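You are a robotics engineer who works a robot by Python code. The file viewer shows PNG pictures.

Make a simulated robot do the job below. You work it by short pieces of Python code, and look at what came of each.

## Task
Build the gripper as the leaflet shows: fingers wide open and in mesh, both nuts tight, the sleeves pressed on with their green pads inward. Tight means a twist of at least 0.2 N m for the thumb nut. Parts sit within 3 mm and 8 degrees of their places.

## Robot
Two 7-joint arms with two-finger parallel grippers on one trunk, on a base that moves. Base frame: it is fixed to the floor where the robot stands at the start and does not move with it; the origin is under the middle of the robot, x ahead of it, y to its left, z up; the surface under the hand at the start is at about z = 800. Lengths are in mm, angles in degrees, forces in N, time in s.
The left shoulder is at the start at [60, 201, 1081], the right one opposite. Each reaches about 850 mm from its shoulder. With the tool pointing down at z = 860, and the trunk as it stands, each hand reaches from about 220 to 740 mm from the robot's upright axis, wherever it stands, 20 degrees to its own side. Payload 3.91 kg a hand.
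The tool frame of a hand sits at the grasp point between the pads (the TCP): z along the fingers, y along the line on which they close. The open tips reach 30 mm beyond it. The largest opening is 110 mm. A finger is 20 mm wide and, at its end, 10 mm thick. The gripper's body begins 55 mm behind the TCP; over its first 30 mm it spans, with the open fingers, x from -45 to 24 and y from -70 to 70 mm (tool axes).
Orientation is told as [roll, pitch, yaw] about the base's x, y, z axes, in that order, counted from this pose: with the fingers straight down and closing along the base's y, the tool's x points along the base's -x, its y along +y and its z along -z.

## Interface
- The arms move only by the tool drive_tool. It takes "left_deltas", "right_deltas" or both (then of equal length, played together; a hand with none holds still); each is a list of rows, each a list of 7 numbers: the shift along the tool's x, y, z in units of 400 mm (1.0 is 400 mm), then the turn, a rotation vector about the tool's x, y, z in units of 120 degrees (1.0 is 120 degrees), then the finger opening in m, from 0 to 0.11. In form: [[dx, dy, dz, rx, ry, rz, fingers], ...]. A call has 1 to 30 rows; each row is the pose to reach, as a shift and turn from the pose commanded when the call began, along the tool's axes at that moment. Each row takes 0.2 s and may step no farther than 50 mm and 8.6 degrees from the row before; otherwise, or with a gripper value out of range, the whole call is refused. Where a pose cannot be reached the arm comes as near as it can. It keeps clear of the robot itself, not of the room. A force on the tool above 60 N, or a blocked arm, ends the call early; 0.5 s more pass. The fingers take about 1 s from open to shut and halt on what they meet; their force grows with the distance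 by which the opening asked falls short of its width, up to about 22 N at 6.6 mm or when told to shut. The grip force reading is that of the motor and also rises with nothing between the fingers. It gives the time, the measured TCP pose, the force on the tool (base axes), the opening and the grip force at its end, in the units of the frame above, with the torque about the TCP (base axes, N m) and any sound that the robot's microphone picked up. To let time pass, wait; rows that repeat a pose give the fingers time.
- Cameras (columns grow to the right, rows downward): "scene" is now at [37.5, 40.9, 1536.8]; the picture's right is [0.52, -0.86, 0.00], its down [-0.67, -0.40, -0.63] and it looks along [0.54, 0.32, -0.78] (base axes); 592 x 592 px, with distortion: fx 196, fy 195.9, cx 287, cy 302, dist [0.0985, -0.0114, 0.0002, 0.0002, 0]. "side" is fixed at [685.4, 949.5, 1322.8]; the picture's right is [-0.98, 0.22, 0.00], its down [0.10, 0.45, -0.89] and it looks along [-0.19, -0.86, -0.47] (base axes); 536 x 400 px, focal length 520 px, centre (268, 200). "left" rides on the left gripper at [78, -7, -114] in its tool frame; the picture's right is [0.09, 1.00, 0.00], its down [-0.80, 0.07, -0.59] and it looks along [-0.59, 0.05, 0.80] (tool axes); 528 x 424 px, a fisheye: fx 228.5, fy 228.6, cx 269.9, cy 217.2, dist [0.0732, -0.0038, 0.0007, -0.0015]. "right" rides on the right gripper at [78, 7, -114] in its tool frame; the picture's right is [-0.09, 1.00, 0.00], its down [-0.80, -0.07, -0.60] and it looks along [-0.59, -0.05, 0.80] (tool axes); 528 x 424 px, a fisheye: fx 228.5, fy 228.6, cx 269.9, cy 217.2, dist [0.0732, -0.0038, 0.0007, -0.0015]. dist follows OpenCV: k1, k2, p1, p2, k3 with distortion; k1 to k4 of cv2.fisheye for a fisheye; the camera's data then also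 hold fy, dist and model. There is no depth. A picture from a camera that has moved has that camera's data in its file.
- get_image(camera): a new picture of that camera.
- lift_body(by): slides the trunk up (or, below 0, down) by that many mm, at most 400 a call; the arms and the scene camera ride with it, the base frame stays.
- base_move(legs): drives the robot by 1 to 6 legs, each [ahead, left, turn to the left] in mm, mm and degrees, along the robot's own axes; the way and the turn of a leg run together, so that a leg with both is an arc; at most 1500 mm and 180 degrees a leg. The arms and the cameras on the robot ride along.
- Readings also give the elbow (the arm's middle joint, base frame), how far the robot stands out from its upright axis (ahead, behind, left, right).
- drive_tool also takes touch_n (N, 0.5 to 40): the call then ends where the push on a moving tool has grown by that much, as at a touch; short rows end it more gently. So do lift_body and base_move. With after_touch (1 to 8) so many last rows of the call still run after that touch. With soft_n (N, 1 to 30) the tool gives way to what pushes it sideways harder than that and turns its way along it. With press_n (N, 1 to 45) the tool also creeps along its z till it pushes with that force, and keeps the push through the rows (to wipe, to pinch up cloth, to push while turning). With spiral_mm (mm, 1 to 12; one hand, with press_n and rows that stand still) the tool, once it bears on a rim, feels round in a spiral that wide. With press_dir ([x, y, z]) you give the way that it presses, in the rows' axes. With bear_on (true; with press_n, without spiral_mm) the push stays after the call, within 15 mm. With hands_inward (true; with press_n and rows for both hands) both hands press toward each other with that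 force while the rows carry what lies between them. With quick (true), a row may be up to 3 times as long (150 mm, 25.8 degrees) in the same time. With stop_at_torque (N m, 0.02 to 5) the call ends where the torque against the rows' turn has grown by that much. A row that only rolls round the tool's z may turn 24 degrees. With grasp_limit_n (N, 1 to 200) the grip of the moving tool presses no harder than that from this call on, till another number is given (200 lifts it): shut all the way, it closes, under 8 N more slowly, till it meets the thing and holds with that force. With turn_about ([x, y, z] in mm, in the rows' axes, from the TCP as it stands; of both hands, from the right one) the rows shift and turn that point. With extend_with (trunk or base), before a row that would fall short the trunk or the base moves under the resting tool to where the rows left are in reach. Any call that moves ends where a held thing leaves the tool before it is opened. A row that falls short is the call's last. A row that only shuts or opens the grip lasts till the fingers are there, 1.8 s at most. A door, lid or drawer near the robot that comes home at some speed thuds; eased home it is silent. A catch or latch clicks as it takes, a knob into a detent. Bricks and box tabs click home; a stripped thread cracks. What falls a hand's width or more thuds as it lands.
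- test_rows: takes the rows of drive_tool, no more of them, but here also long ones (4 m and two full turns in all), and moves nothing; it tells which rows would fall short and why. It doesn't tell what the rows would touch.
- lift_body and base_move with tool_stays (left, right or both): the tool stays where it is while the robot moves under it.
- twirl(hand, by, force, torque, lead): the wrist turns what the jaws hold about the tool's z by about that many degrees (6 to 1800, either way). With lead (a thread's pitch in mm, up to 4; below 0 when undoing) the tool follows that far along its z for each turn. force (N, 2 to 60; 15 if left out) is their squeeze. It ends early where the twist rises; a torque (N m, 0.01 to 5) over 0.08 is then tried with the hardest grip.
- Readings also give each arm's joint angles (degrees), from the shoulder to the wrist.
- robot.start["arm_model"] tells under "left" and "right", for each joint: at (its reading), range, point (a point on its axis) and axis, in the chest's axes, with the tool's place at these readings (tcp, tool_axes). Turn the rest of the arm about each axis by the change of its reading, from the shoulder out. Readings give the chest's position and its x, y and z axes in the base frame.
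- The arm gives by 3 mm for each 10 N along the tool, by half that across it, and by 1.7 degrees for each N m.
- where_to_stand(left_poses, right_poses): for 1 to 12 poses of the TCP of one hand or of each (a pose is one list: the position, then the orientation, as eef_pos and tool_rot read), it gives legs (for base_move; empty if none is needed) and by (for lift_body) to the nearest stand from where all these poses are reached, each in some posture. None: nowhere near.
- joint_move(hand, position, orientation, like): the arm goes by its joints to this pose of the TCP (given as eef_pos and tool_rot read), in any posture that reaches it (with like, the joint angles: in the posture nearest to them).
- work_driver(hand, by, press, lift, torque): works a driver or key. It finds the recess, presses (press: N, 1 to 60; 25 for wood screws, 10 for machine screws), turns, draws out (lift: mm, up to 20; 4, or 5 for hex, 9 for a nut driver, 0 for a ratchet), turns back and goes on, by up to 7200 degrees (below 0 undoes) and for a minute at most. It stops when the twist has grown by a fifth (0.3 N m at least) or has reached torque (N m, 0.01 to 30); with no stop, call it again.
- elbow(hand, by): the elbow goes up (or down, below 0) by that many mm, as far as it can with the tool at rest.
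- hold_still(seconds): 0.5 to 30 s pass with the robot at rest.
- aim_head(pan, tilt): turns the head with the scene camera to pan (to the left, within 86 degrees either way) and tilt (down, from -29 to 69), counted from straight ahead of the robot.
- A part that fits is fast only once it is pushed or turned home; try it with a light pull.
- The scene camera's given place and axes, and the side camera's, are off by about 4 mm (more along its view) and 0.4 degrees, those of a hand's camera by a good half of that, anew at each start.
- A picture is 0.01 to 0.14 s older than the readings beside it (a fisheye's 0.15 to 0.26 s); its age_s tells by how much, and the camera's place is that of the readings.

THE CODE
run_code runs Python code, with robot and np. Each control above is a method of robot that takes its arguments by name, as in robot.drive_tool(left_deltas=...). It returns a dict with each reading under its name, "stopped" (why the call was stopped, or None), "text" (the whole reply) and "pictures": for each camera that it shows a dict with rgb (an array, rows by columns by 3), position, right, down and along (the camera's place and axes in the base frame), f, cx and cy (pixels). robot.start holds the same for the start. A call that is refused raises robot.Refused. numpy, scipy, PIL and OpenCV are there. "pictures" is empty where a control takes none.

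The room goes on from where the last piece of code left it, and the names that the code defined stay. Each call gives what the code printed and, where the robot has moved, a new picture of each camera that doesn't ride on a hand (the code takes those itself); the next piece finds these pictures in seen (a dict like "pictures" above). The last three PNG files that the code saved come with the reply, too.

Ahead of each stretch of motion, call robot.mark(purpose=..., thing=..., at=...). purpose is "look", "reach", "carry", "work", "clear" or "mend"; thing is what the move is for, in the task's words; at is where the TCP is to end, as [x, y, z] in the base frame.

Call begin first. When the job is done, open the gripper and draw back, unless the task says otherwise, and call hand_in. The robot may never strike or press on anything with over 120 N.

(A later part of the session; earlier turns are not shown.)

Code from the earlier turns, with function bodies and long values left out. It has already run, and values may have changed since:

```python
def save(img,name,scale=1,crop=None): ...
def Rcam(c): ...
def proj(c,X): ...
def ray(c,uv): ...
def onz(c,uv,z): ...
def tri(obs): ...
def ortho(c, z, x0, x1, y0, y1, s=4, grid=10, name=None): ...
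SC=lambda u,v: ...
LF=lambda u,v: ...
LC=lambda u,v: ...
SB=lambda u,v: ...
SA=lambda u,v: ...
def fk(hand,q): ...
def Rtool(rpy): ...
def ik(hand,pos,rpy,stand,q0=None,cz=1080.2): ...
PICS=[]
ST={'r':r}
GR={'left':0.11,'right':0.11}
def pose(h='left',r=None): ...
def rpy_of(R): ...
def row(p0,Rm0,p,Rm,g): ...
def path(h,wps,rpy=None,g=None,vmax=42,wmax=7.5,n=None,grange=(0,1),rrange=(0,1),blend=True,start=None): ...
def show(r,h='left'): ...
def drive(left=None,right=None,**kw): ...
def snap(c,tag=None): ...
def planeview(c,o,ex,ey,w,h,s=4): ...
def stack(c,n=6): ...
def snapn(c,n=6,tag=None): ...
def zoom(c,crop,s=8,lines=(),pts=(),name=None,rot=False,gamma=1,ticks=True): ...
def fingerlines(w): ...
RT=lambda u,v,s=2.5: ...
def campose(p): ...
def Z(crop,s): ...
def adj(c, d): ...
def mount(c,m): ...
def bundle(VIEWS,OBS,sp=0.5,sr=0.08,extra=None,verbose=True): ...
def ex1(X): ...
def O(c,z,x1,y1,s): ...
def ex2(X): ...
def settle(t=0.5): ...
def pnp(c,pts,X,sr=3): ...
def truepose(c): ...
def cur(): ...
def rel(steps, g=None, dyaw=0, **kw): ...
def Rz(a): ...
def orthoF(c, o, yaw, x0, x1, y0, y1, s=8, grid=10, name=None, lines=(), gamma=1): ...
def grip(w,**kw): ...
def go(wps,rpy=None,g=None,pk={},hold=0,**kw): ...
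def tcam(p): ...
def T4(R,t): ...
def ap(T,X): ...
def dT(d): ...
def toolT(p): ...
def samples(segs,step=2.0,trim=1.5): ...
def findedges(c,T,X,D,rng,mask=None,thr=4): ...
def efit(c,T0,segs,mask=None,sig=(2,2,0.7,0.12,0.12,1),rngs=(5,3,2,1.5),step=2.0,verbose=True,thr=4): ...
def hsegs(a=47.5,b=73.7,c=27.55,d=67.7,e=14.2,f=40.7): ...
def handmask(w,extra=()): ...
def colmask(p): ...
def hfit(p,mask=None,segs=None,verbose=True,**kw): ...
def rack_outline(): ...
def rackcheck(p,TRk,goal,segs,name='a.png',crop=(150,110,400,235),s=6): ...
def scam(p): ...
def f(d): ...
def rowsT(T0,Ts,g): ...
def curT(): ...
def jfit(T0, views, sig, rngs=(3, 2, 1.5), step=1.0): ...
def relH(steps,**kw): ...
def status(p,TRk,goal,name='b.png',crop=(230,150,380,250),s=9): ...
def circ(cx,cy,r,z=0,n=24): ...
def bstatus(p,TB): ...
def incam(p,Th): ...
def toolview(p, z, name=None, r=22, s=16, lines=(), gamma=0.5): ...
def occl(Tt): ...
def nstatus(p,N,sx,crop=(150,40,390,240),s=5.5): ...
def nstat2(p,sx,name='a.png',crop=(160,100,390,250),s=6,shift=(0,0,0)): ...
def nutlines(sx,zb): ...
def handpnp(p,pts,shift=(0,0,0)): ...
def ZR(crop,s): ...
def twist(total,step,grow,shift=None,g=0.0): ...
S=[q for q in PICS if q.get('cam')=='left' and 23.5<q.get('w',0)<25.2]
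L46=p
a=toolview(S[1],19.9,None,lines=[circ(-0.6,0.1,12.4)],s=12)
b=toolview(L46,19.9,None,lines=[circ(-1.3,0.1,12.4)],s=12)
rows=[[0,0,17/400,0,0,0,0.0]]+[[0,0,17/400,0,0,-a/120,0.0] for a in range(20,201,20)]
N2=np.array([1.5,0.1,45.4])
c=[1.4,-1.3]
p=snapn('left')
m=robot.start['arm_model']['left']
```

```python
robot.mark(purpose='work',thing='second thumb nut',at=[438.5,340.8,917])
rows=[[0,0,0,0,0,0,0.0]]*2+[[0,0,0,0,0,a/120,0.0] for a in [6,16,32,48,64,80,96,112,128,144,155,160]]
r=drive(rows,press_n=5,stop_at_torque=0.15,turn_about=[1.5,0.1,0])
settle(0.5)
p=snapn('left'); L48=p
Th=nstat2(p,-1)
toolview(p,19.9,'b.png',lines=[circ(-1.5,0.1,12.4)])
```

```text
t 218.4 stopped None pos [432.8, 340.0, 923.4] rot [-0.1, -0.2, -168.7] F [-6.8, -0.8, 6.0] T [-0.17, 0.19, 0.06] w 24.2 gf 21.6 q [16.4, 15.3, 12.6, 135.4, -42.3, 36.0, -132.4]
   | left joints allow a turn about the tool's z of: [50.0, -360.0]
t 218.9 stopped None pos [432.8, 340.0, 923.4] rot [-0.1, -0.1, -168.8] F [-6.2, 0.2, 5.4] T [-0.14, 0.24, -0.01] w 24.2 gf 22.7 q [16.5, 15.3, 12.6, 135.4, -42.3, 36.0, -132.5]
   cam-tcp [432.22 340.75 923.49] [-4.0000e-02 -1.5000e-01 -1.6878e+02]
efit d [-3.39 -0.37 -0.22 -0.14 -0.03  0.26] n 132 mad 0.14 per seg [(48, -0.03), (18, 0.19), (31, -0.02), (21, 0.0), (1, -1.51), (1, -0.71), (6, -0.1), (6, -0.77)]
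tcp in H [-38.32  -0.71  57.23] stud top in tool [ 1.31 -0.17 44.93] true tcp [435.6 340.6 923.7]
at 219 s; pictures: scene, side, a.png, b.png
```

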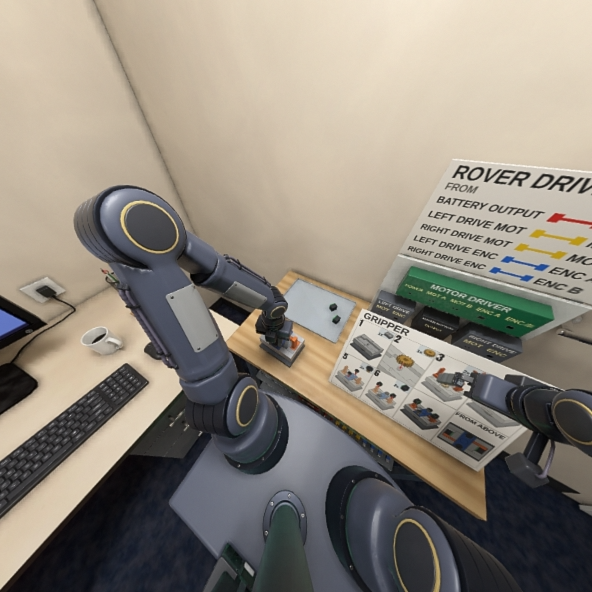

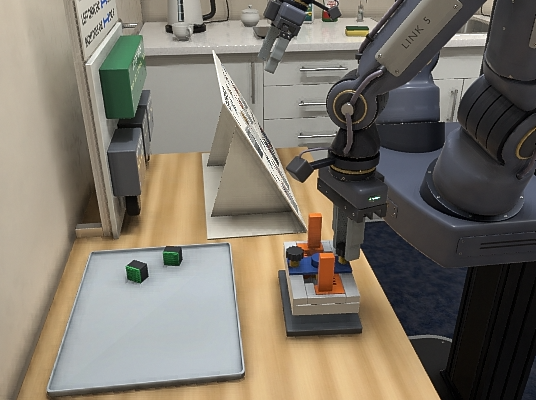

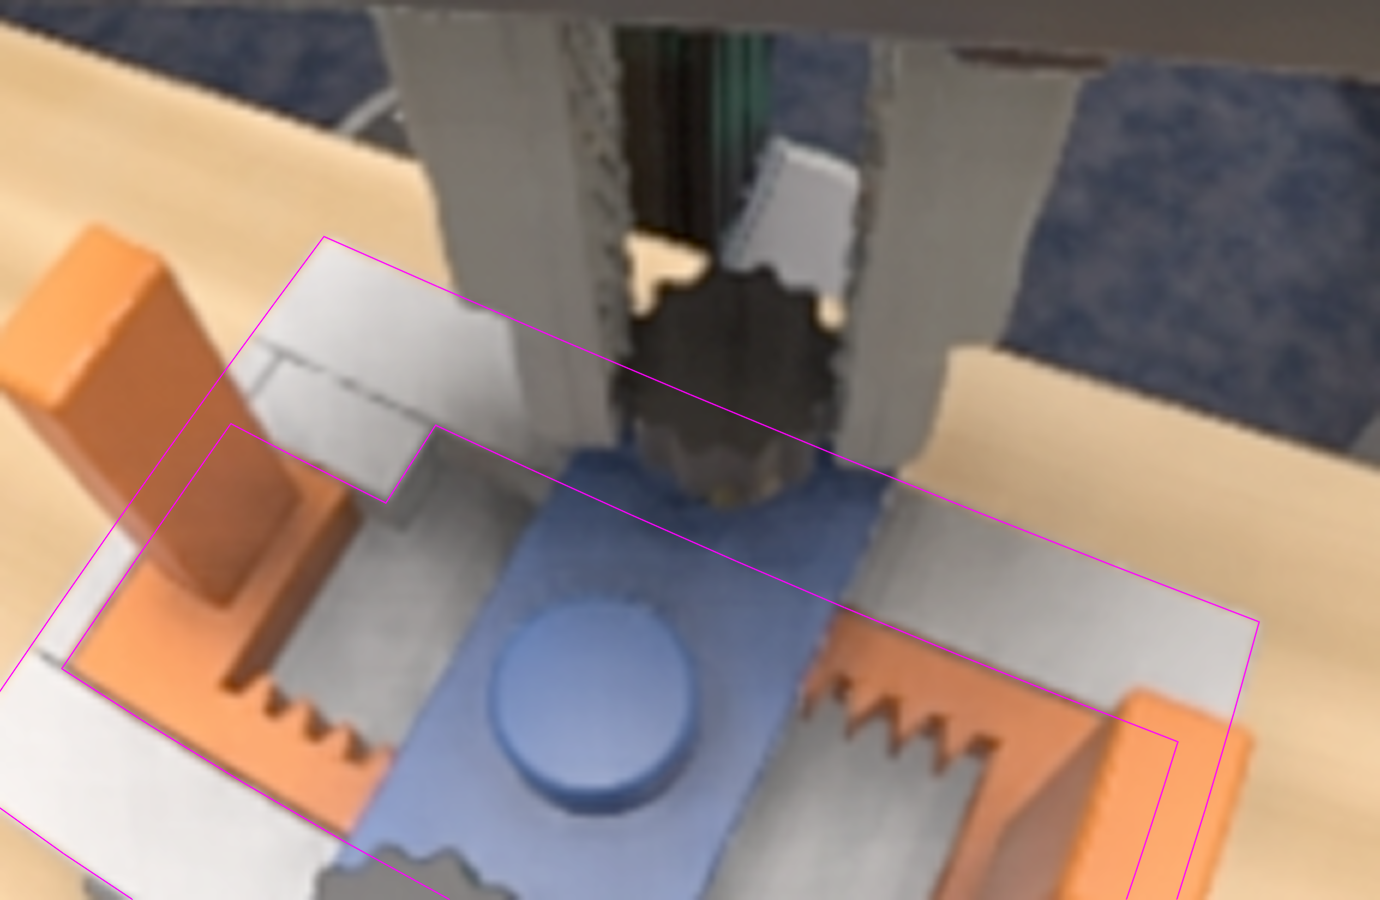

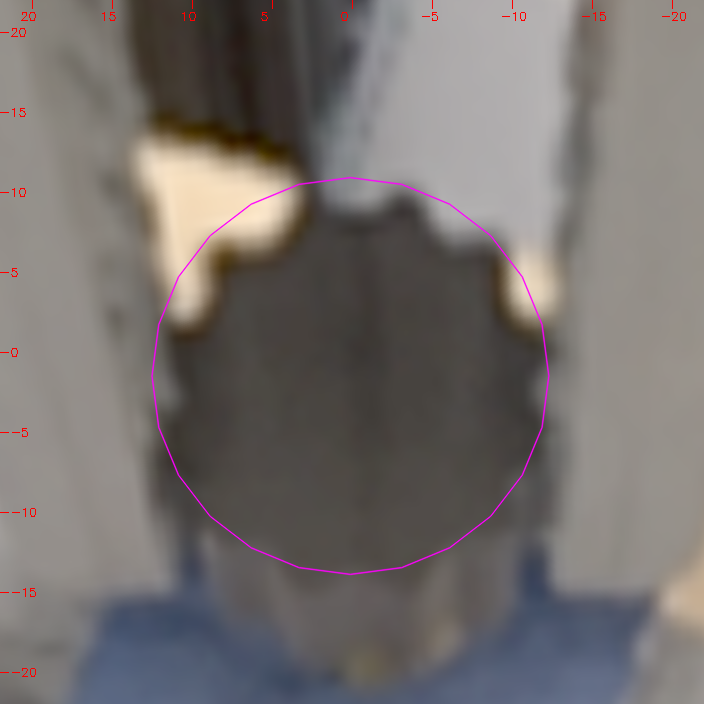

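```python
rel([[-0.8,0,1.5],[-0.8,0,3.0]],g=0.0)
r=settle(0.5); print(r['left_mean force'])
p=snapn('left'); L49=p
Th=nstat2(p,-1,shift=(3.3,0,0))
```

```text
t 219.4 stopped None pos [432.8, 340.0, 923.4] rot [0.0, 0.0, -168.8] F [-2.6, -2.7, -5.2] T [-0.1, 0.16, 0.0] w 24.2 gf 21.9 q [16.5, 14.9, 12.6, 135.7, -42.3, 35.8, -132.5]
   | left joints allow a turn about the tool's z of: [40.0, -360.0]
t 219.9 stopped None pos [432.7, 340.0, 923.4] rot [0.0, 0.0, -168.8] F [-2.4, -2.7, -6.2] T [-0.11, 0.15, 0.03] w 24.2 gf 21.9 q [16.5, 15.0, 12.6, 135.7, -42.4, 35.8, -132.5]
   cam-tcp [431.79 340.7  923.06] [ 5.0000e-02 -4.0000e-02 -1.6882e+02]
[-1.92, -2.25, -5.27]
efit d [-0.43  0.01 -0.69 -0.17 -0.01  0.24] n 131 mad 0.13 per seg [(48, -0.01), (17, 0.13), (31, 0.03), (21, -0.02), (1, -1.43), (1, -0.71), (6, -0.13), (6, -0.68)]
tcp in H [-38.45  -0.73  57.25] stud top in tool [ 1.32 -0.19 44.95] true tcp [435.5 340.6 923.8]
at 220 s; pictures: scene, side, a.png
```

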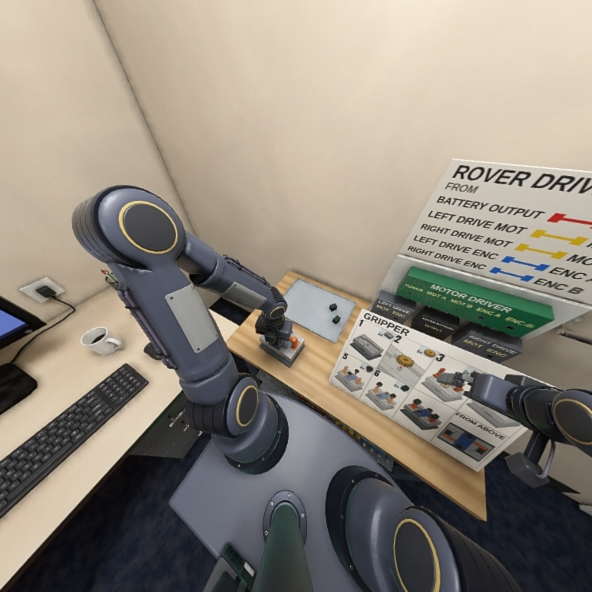

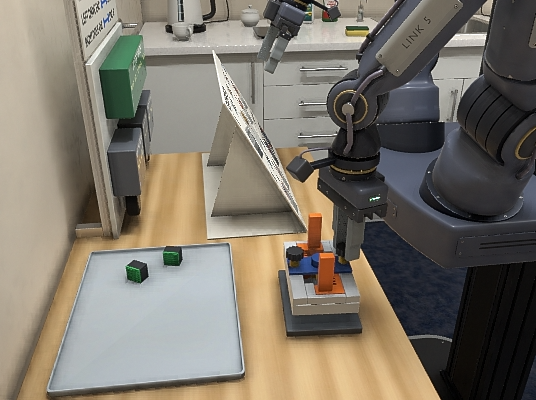

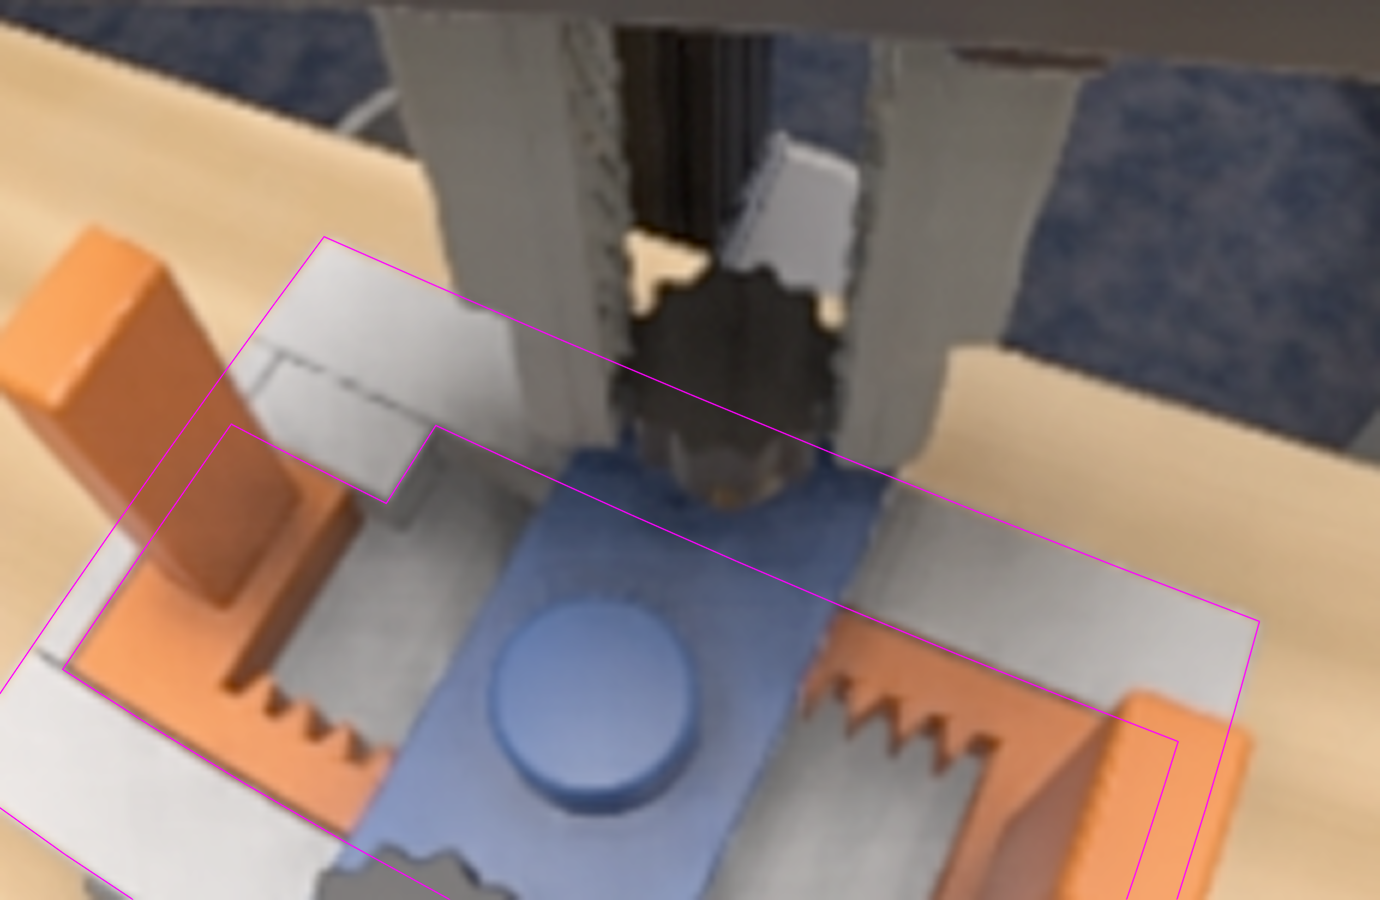

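```python
p0,Rm=cur()
sh=Rm.T@np.array([1.0,0.05,-2.5])/400
rows=[list(Rm.T@np.array([0,0,-1.2])/400)+[0,0,0,0.0]]
r=drive([list(Rm.T@np.array([0.3,0,-1.5])/400)+[0,0,0,0.034]]*3)
sh=Rm.T@np.array([0.7,0.05,-1.0])/400
rows=[list(sh*min(1,a/40))+[0,0,-a/120,0.034] for a in [8,26,48,70,92,114,136,158,174,180]]
r=drive(rows)
settle(0.5)
p=snapn('left'); L50=p
Th=nstat2(p,-1)
toolview(p,19.0,'b.png',lines=[circ(0,0,12.4)])
```

```text
t 221.0 stopped None pos [434.1, 341.1, 924.3] rot [0.0, 0.0, -169.3] F [0.0, -1.2, -0.4] T [0.03, 0.0, 0.01] w 34.1 gf 0.0 q [16.7, 15.1, 12.6, 135.4, -42.2, 36.0, -133.4]
   | left joints allow a turn about the tool's z of: [40.0, -360.0]
t 223.5 stopped None pos [435.4, 339.4, 920.2] rot [0.2, 0.0, 11.3] F [0.0, 0.1, 0.8] T [-0.01, 0.02, 0.01] w 34.1 gf 0.1 q [-12.2, 16.4, -19.2, 135.0, -30.0, 30.7, 35.7]
   | left joints allow a turn about the tool's z of: [230.0, -230.0]
t 224.0 stopped None pos [435.1, 339.1, 920.7] rot [0.3, 0.0, 11.1] F [-0.9, 0.0, 0.6] T [0.0, 0.01, -0.01] w 34.1 gf 0.0 q [-12.3, 16.3, -19.1, 135.1, -30.0, 30.8, 35.6]
   cam-tcp [435.38 339.81 921.63] [ 0.27 -0.05 11.07]
efit d [-0.73 -0.44 -0.27 -0.06  0.02  0.4 ] n 86 mad 0.15 per seg [None, (11, -0.11), (44, 0.0), (20, -0.02), None, (1, -0.63), (6, 0.1), (4, 0.25)]
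tcp in H [-37.76  -0.91  55.38] stud top in tool [-0.67  0.46 43.08] true tcp [436.2 340.3 921.9]
at 224 s; pictures: scene, side, a.png, b.png
```

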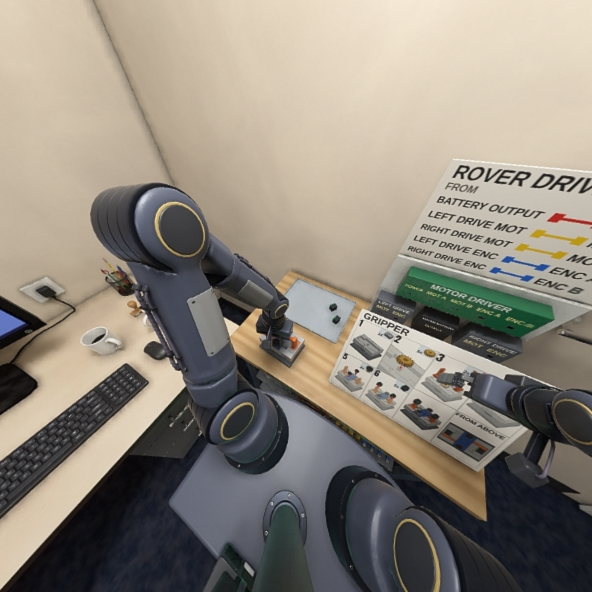

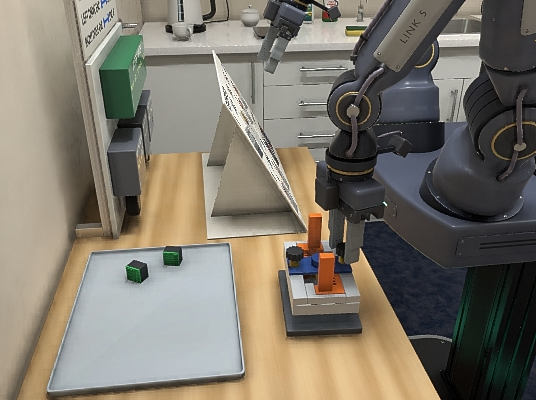

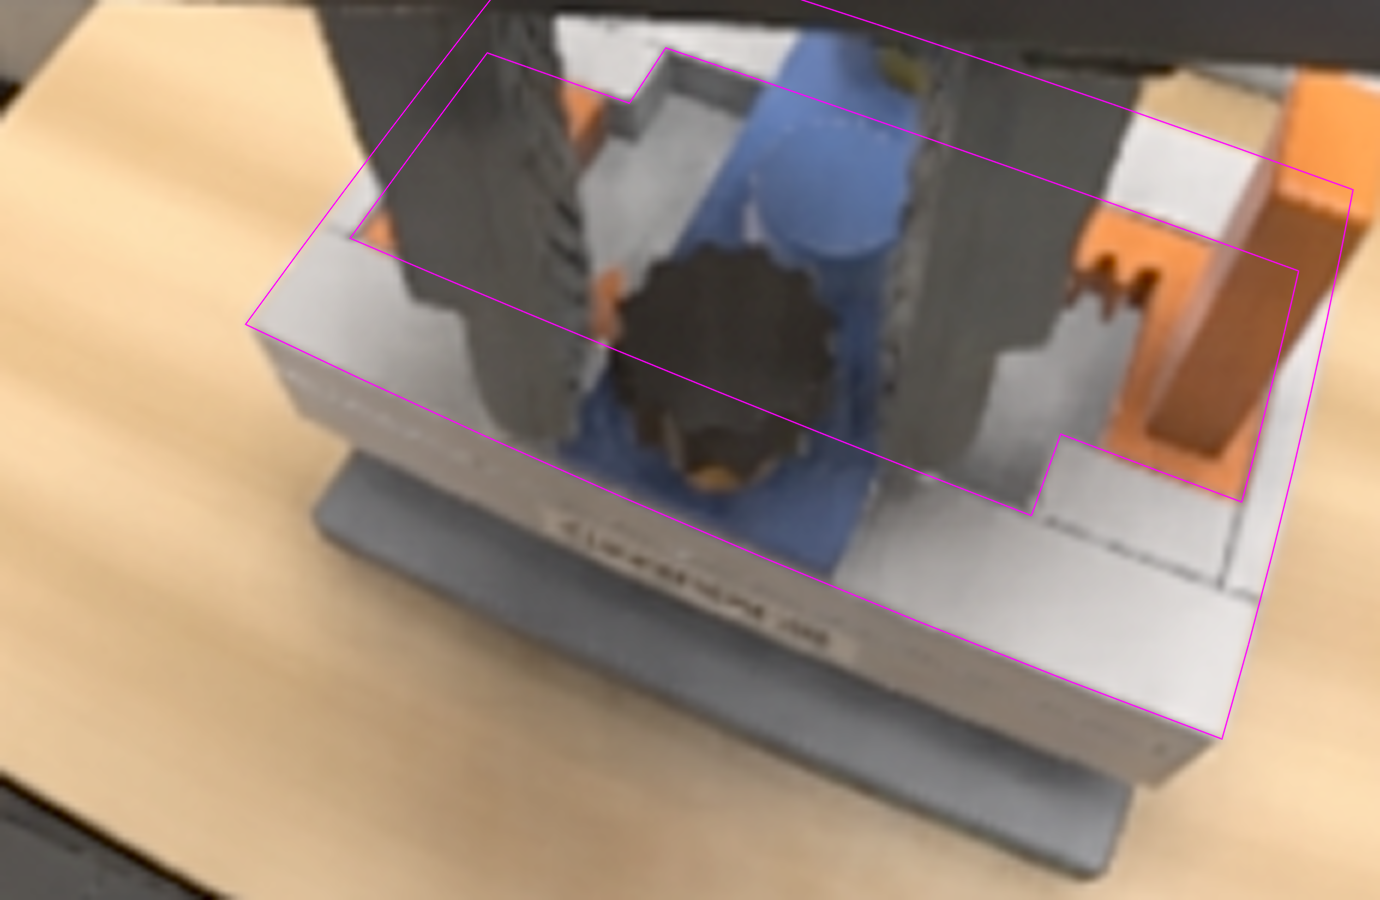

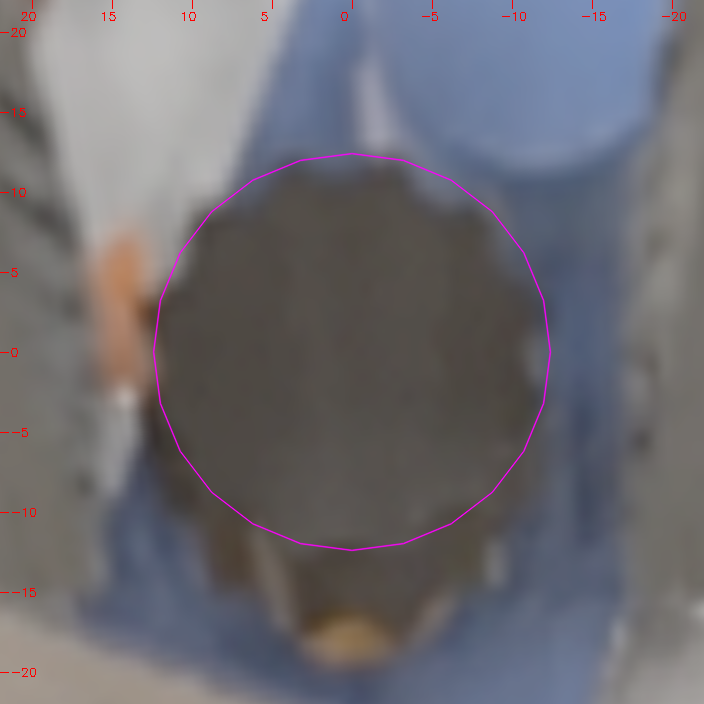

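```python
r=robot.twirl(hand='left',by=1750,force=15,torque=0.3,lead=1.0); ST['r']=r; show(r)
GR['left']=r['left_gripper_width']/1000
settle(0.5)
p=snapn('left'); L51=p
Th=nstat2(p,-1)
s=snapn('side'); zoom(scam(s),(270,200,380,300),10,nutlines(-1,5)+nutlines(1,5),name='b.png',ticks=False,gamma=0.7)
```

```text
t 283.7 stopped None pos [434.4, 341.3, 919.2] rot [0.1, 0.6, 160.0] F [0.6, -0.2, 0.0] T [0.01, 0.01, -0.01] w 38.3 gf 0.0 q [22.6, 16.2, 18.5, 135.7, -46.2, 35.5, -160.6]
   | fingers rolled: 1110.0
   | strokes: 7
t 284.2 stopped None pos [434.4, 341.2, 919.2] rot [0.1, 0.6, 160.0] F [-0.4, -0.5, 0.2] T [0.0, -0.02, -0.01] w 38.3 gf 0.0 q [22.6, 16.2, 18.5, 135.8, -46.2, 35.5, -160.6]
   cam-tcp [434.57 341.77 918.71] [1.4000e-01 6.3000e-01 1.6006e+02]
efit d [-3.35  0.21 -0.27 -0.02 -0.13  0.24] n 120 mad 0.18 per seg [(49, -0.03), (16, -0.0), (25, 0.11), (15, 0.03), (1, -0.8), (2, -0.66), (6, -0.24), (6, -0.24)]
tcp in H [-36.1    0.18  52.56] stud top in tool [-1.49  0.31 40.25] true tcp [438.  341.1 919.1]
at 284 s; pictures: scene, side, a.png, b.png
```

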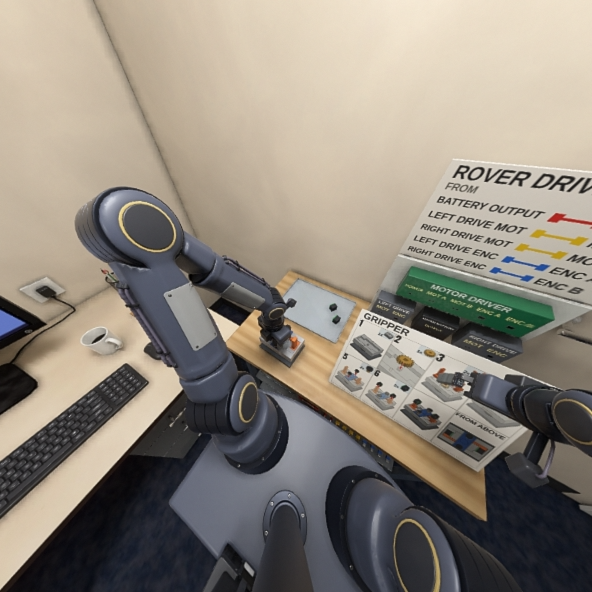

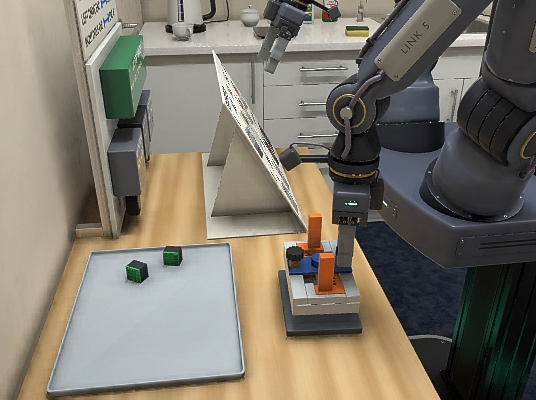

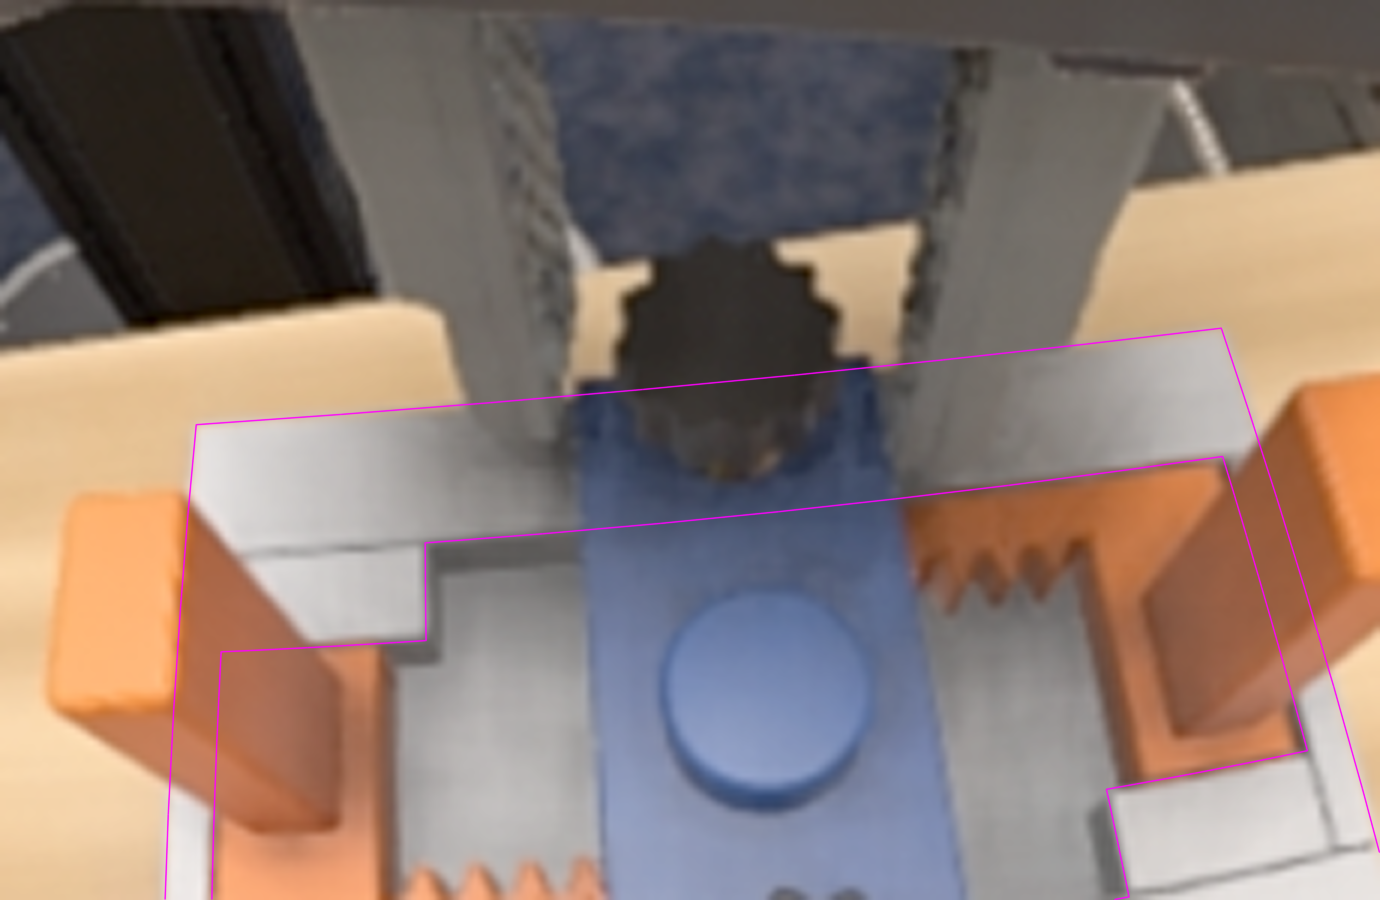

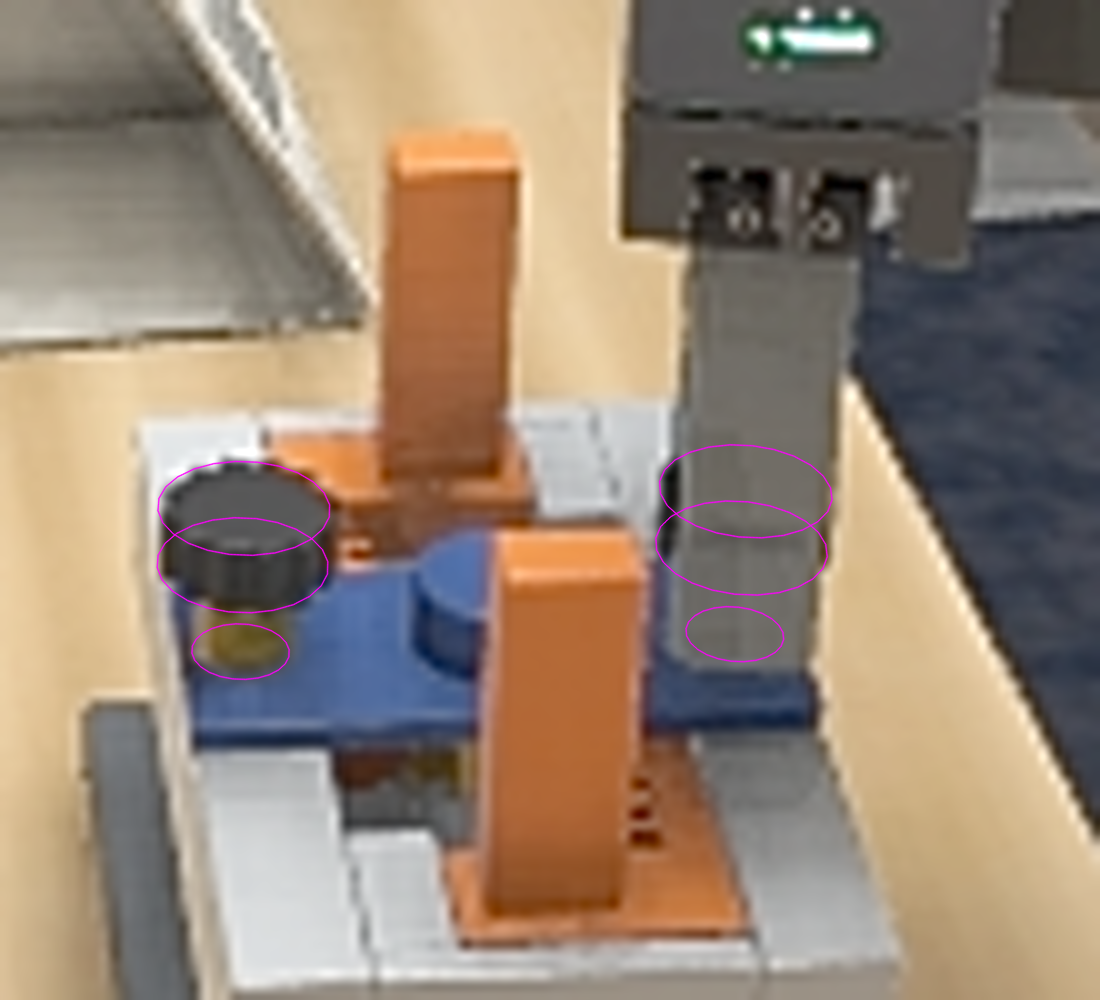

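```python
r=robot.twirl(hand='left',by=900,force=15,torque=0.3,lead=1.0); ST['r']=r; show(r)
GR['left']=r['left_gripper_width']/1000
settle(0.5)
p=snapn('left'); L52=p
Th=nstat2(p,-1)
s=snapn('side'); zoom(scam(s),(270,200,380,300),10,nutlines(-1,5)+nutlines(1,5),name='b.png',ticks=False,gamma=0.7)
```

```text
t 317.0 stopped it turns too hard, or the strokes slip, at about 0.27 N m pos [436.1, 340.1, 918.9] rot [0.1, 0.1, -34.0] F [-0.2, 0.2, -0.4] T [-0.02, 0.01, -0.02] w 38.3 gf 0.1 q [-3.3, 16.2, -9.8, 135.3, -34.8, 31.4, -5.1]
   | fingers rolled: 183.0
   | strokes: 4
   | stopped: it turns too hard, or the strokes slip, at about 0.27 N m
t 317.5 stopped None pos [436.1, 340.1, 918.9] rot [0.1, 0.1, -34.0] F [0.2, -0.8, 0.1] T [-0.01, -0.02, -0.01] w 38.3 gf 0.0 q [-3.3, 16.2, -9.8, 135.3, -34.9, 31.4, -5.1]
   cam-tcp [435.4  340.69 918.59] [  0.11   0.1  -34.05]
efit d [-0.44 -1.12  0.43 -0.03  0.03  0.34] n 66 mad 0.07 per seg [None, (17, 0.02), (40, -0.01), (9, -0.03), None, None, None, None]
tcp in H [-38.16   0.66  51.64] stud top in tool [-1.12 -0.33 39.34] true tcp [436.  341.9 918.1]
at 318 s; pictures: scene, side, a.png, b.png
```

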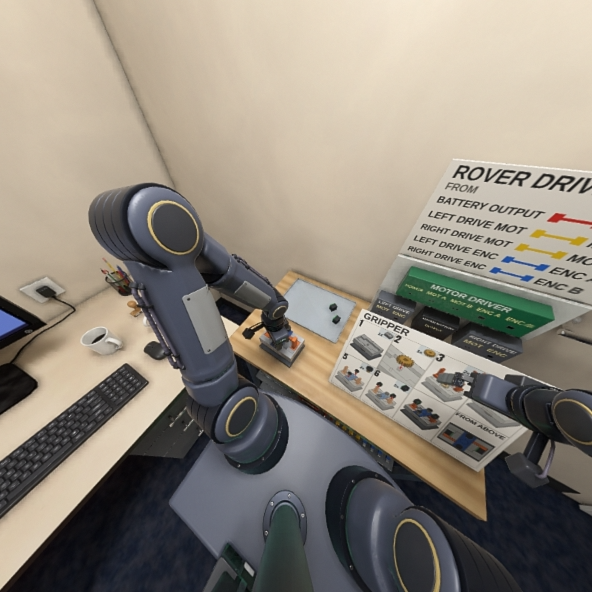

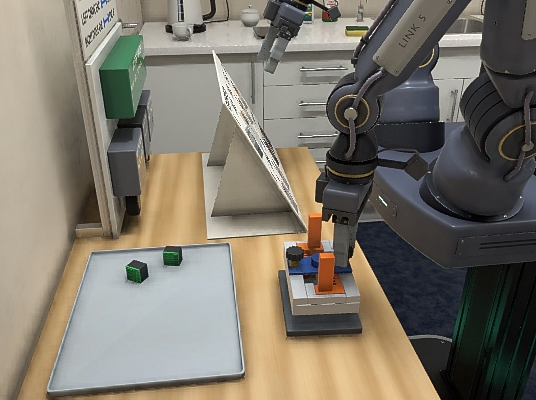

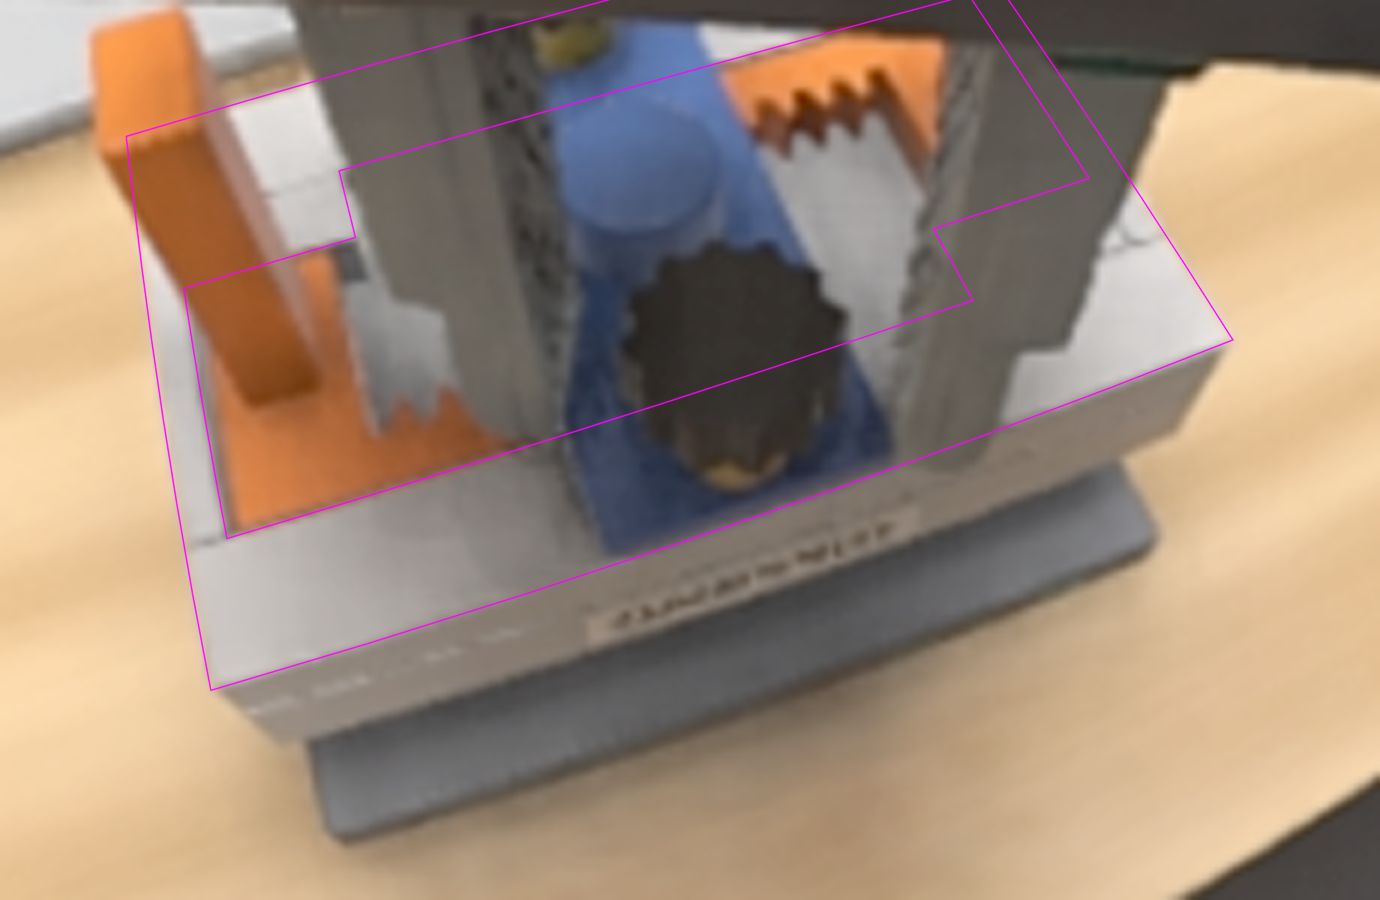

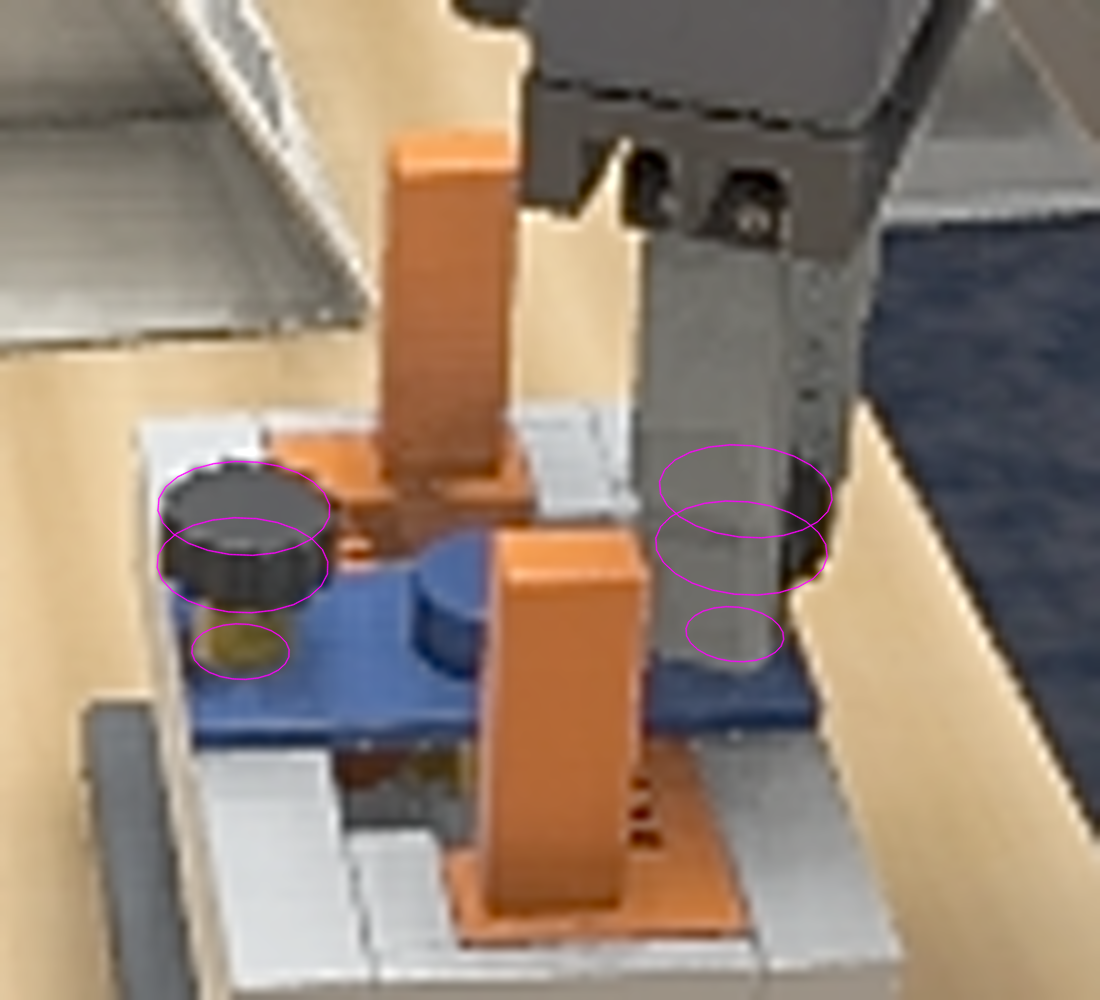

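```python
a0=toolview(L52,20.5,None,lines=[circ(0,0,12.4)],s=12)
drive([[-0.7/400,-0.2/400,0,0,0,0,0.030],[-0.7/400,-0.2/400,0,0,0,0,0.0]]+[[-0.7/400,-0.2/400,0,0,0,0,0.0]]*4,grasp_limit_n=200)
r=twist(24,2,0.33)
p=snapn('left'); L53=p
save(np.hstack([a0,toolview(p,20.5,None,lines=[circ(0,0,12.4)],s=12)]),'a.png')
```

```text
t 319.5 stopped None pos [435.7, 340.3, 919.3] rot [0.2, 0.1, -34.0] F [0.5, 2.2, 0.9] T [0.0, -0.08, 0.0] w 24.4 gf 21.7 q [-3.5, 16.1, -9.7, 135.2, -34.8, 31.6, -5.0]
   | left joints allow a turn about the tool's z of: [180.0, -280.0]
t 323.8 stopped None pos [435.6, 340.1, 919.2] rot [0.1, 0.1, -57.4] F [-2.5, -0.5, 1.2] T [-0.03, -0.06, 0.32] w 24.5 gf 21.7 q [0.5, 16.0, -5.3, 135.3, -36.9, 32.2, -26.4]
   | left joints allow a turn about the tool's z of: [160.0, -300.0]
[[-0.03, -0.06, 0.32], [-0.05, 0.01, 0.16], [-0.01, -0.05, 0.1]]
t 324.8 stopped None pos [435.6, 340.1, 919.2] rot [0.1, 0.3, -58.0] F [-3.1, 0.5, 2.2] T [-0.01, -0.05, 0.1] w 24.5 gf 21.7 q [0.5, 16.0, -5.2, 135.2, -37.0, 32.3, -26.8]
at 325 s; pictures: scene, side, a.png
```

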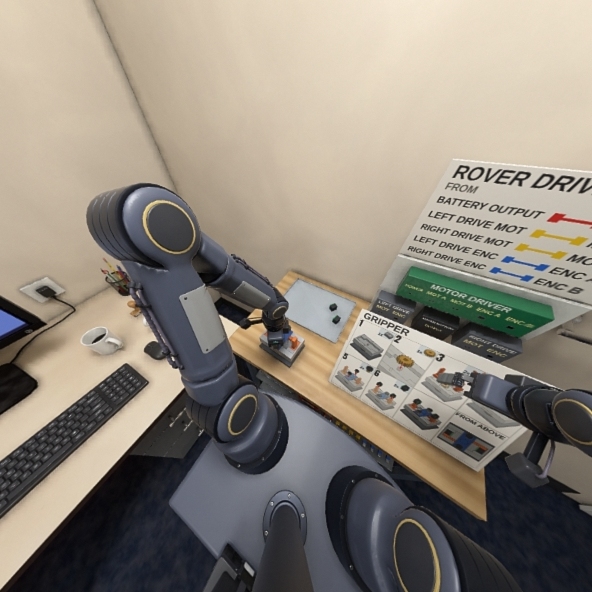

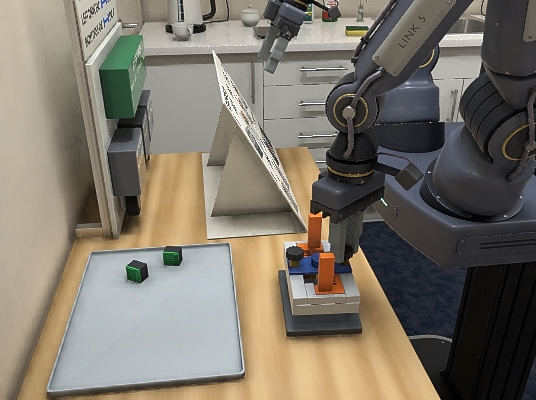

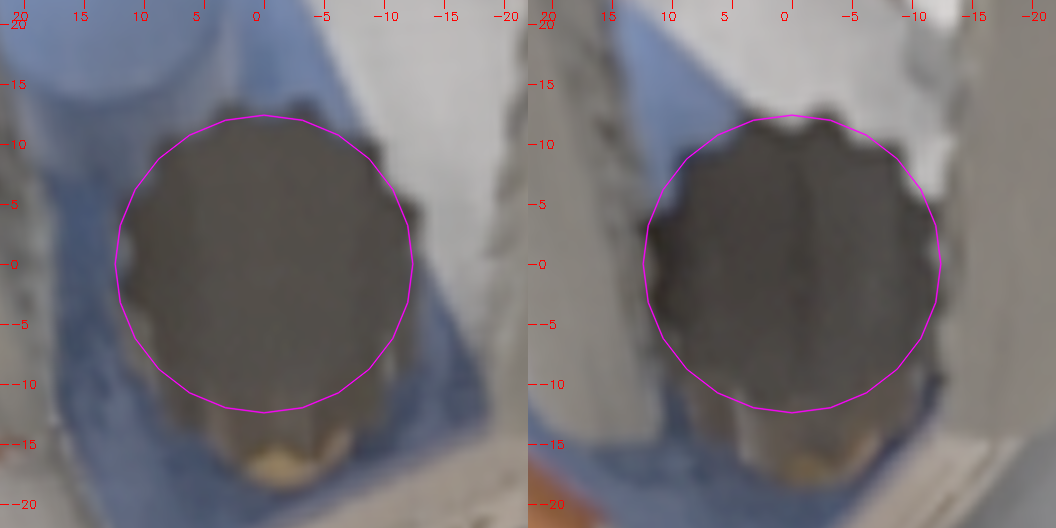

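```python
s=snapn('side'); sc=snapn('scene')
zoom(scam(s),(60,20,260,300),5,name='a.png')
zoom(sc,(340,230,480,350),9,name='b.png')
for i,q in enumerate(PICS):
    if q.get('cam')=='left' and 'tcp' in q and q['tcp'][0]>600: print(i,np.round(q['tcp']),np.round(rpy_of(q['Rt'])))
```

```text
3 [789. 305. 928.] [ 0.  0. -0.]
5 [789. 305. 928.] [ 0.  0. -0.]
7 [799. 299. 861.] [  0.   0. -24.]
8 [801. 299. 836.] [ -0.   0. -24.]
20 [703. 411. 918.] [-0. -0. 78.]
22 [706. 411. 858.] [-0.  0. 78.]
34 [774. 402. 917.] [-0.  0. 81.]
36 [772. 396. 872.] [-0.  0. 81.]
37 [771. 396. 904.] [-0.  0. 81.]
41 [679. 334. 864.] [-0. -0. 69.]
43 [677. 332. 841.] [ 0.  0. 69.]
50 [703. 244. 872.] [ -0.  -0. -12.]
52 [705. 244. 848.] [ -0.  -0. -13.]
67 [639. 178. 876.] [  0.  -0. -16.]
69 [640. 178. 848.] [  0.  -0. -16.]
70 [640. 178. 848.] [ -0.  -0. -16.]
at 325 s; pictures: a.png, b.png
```

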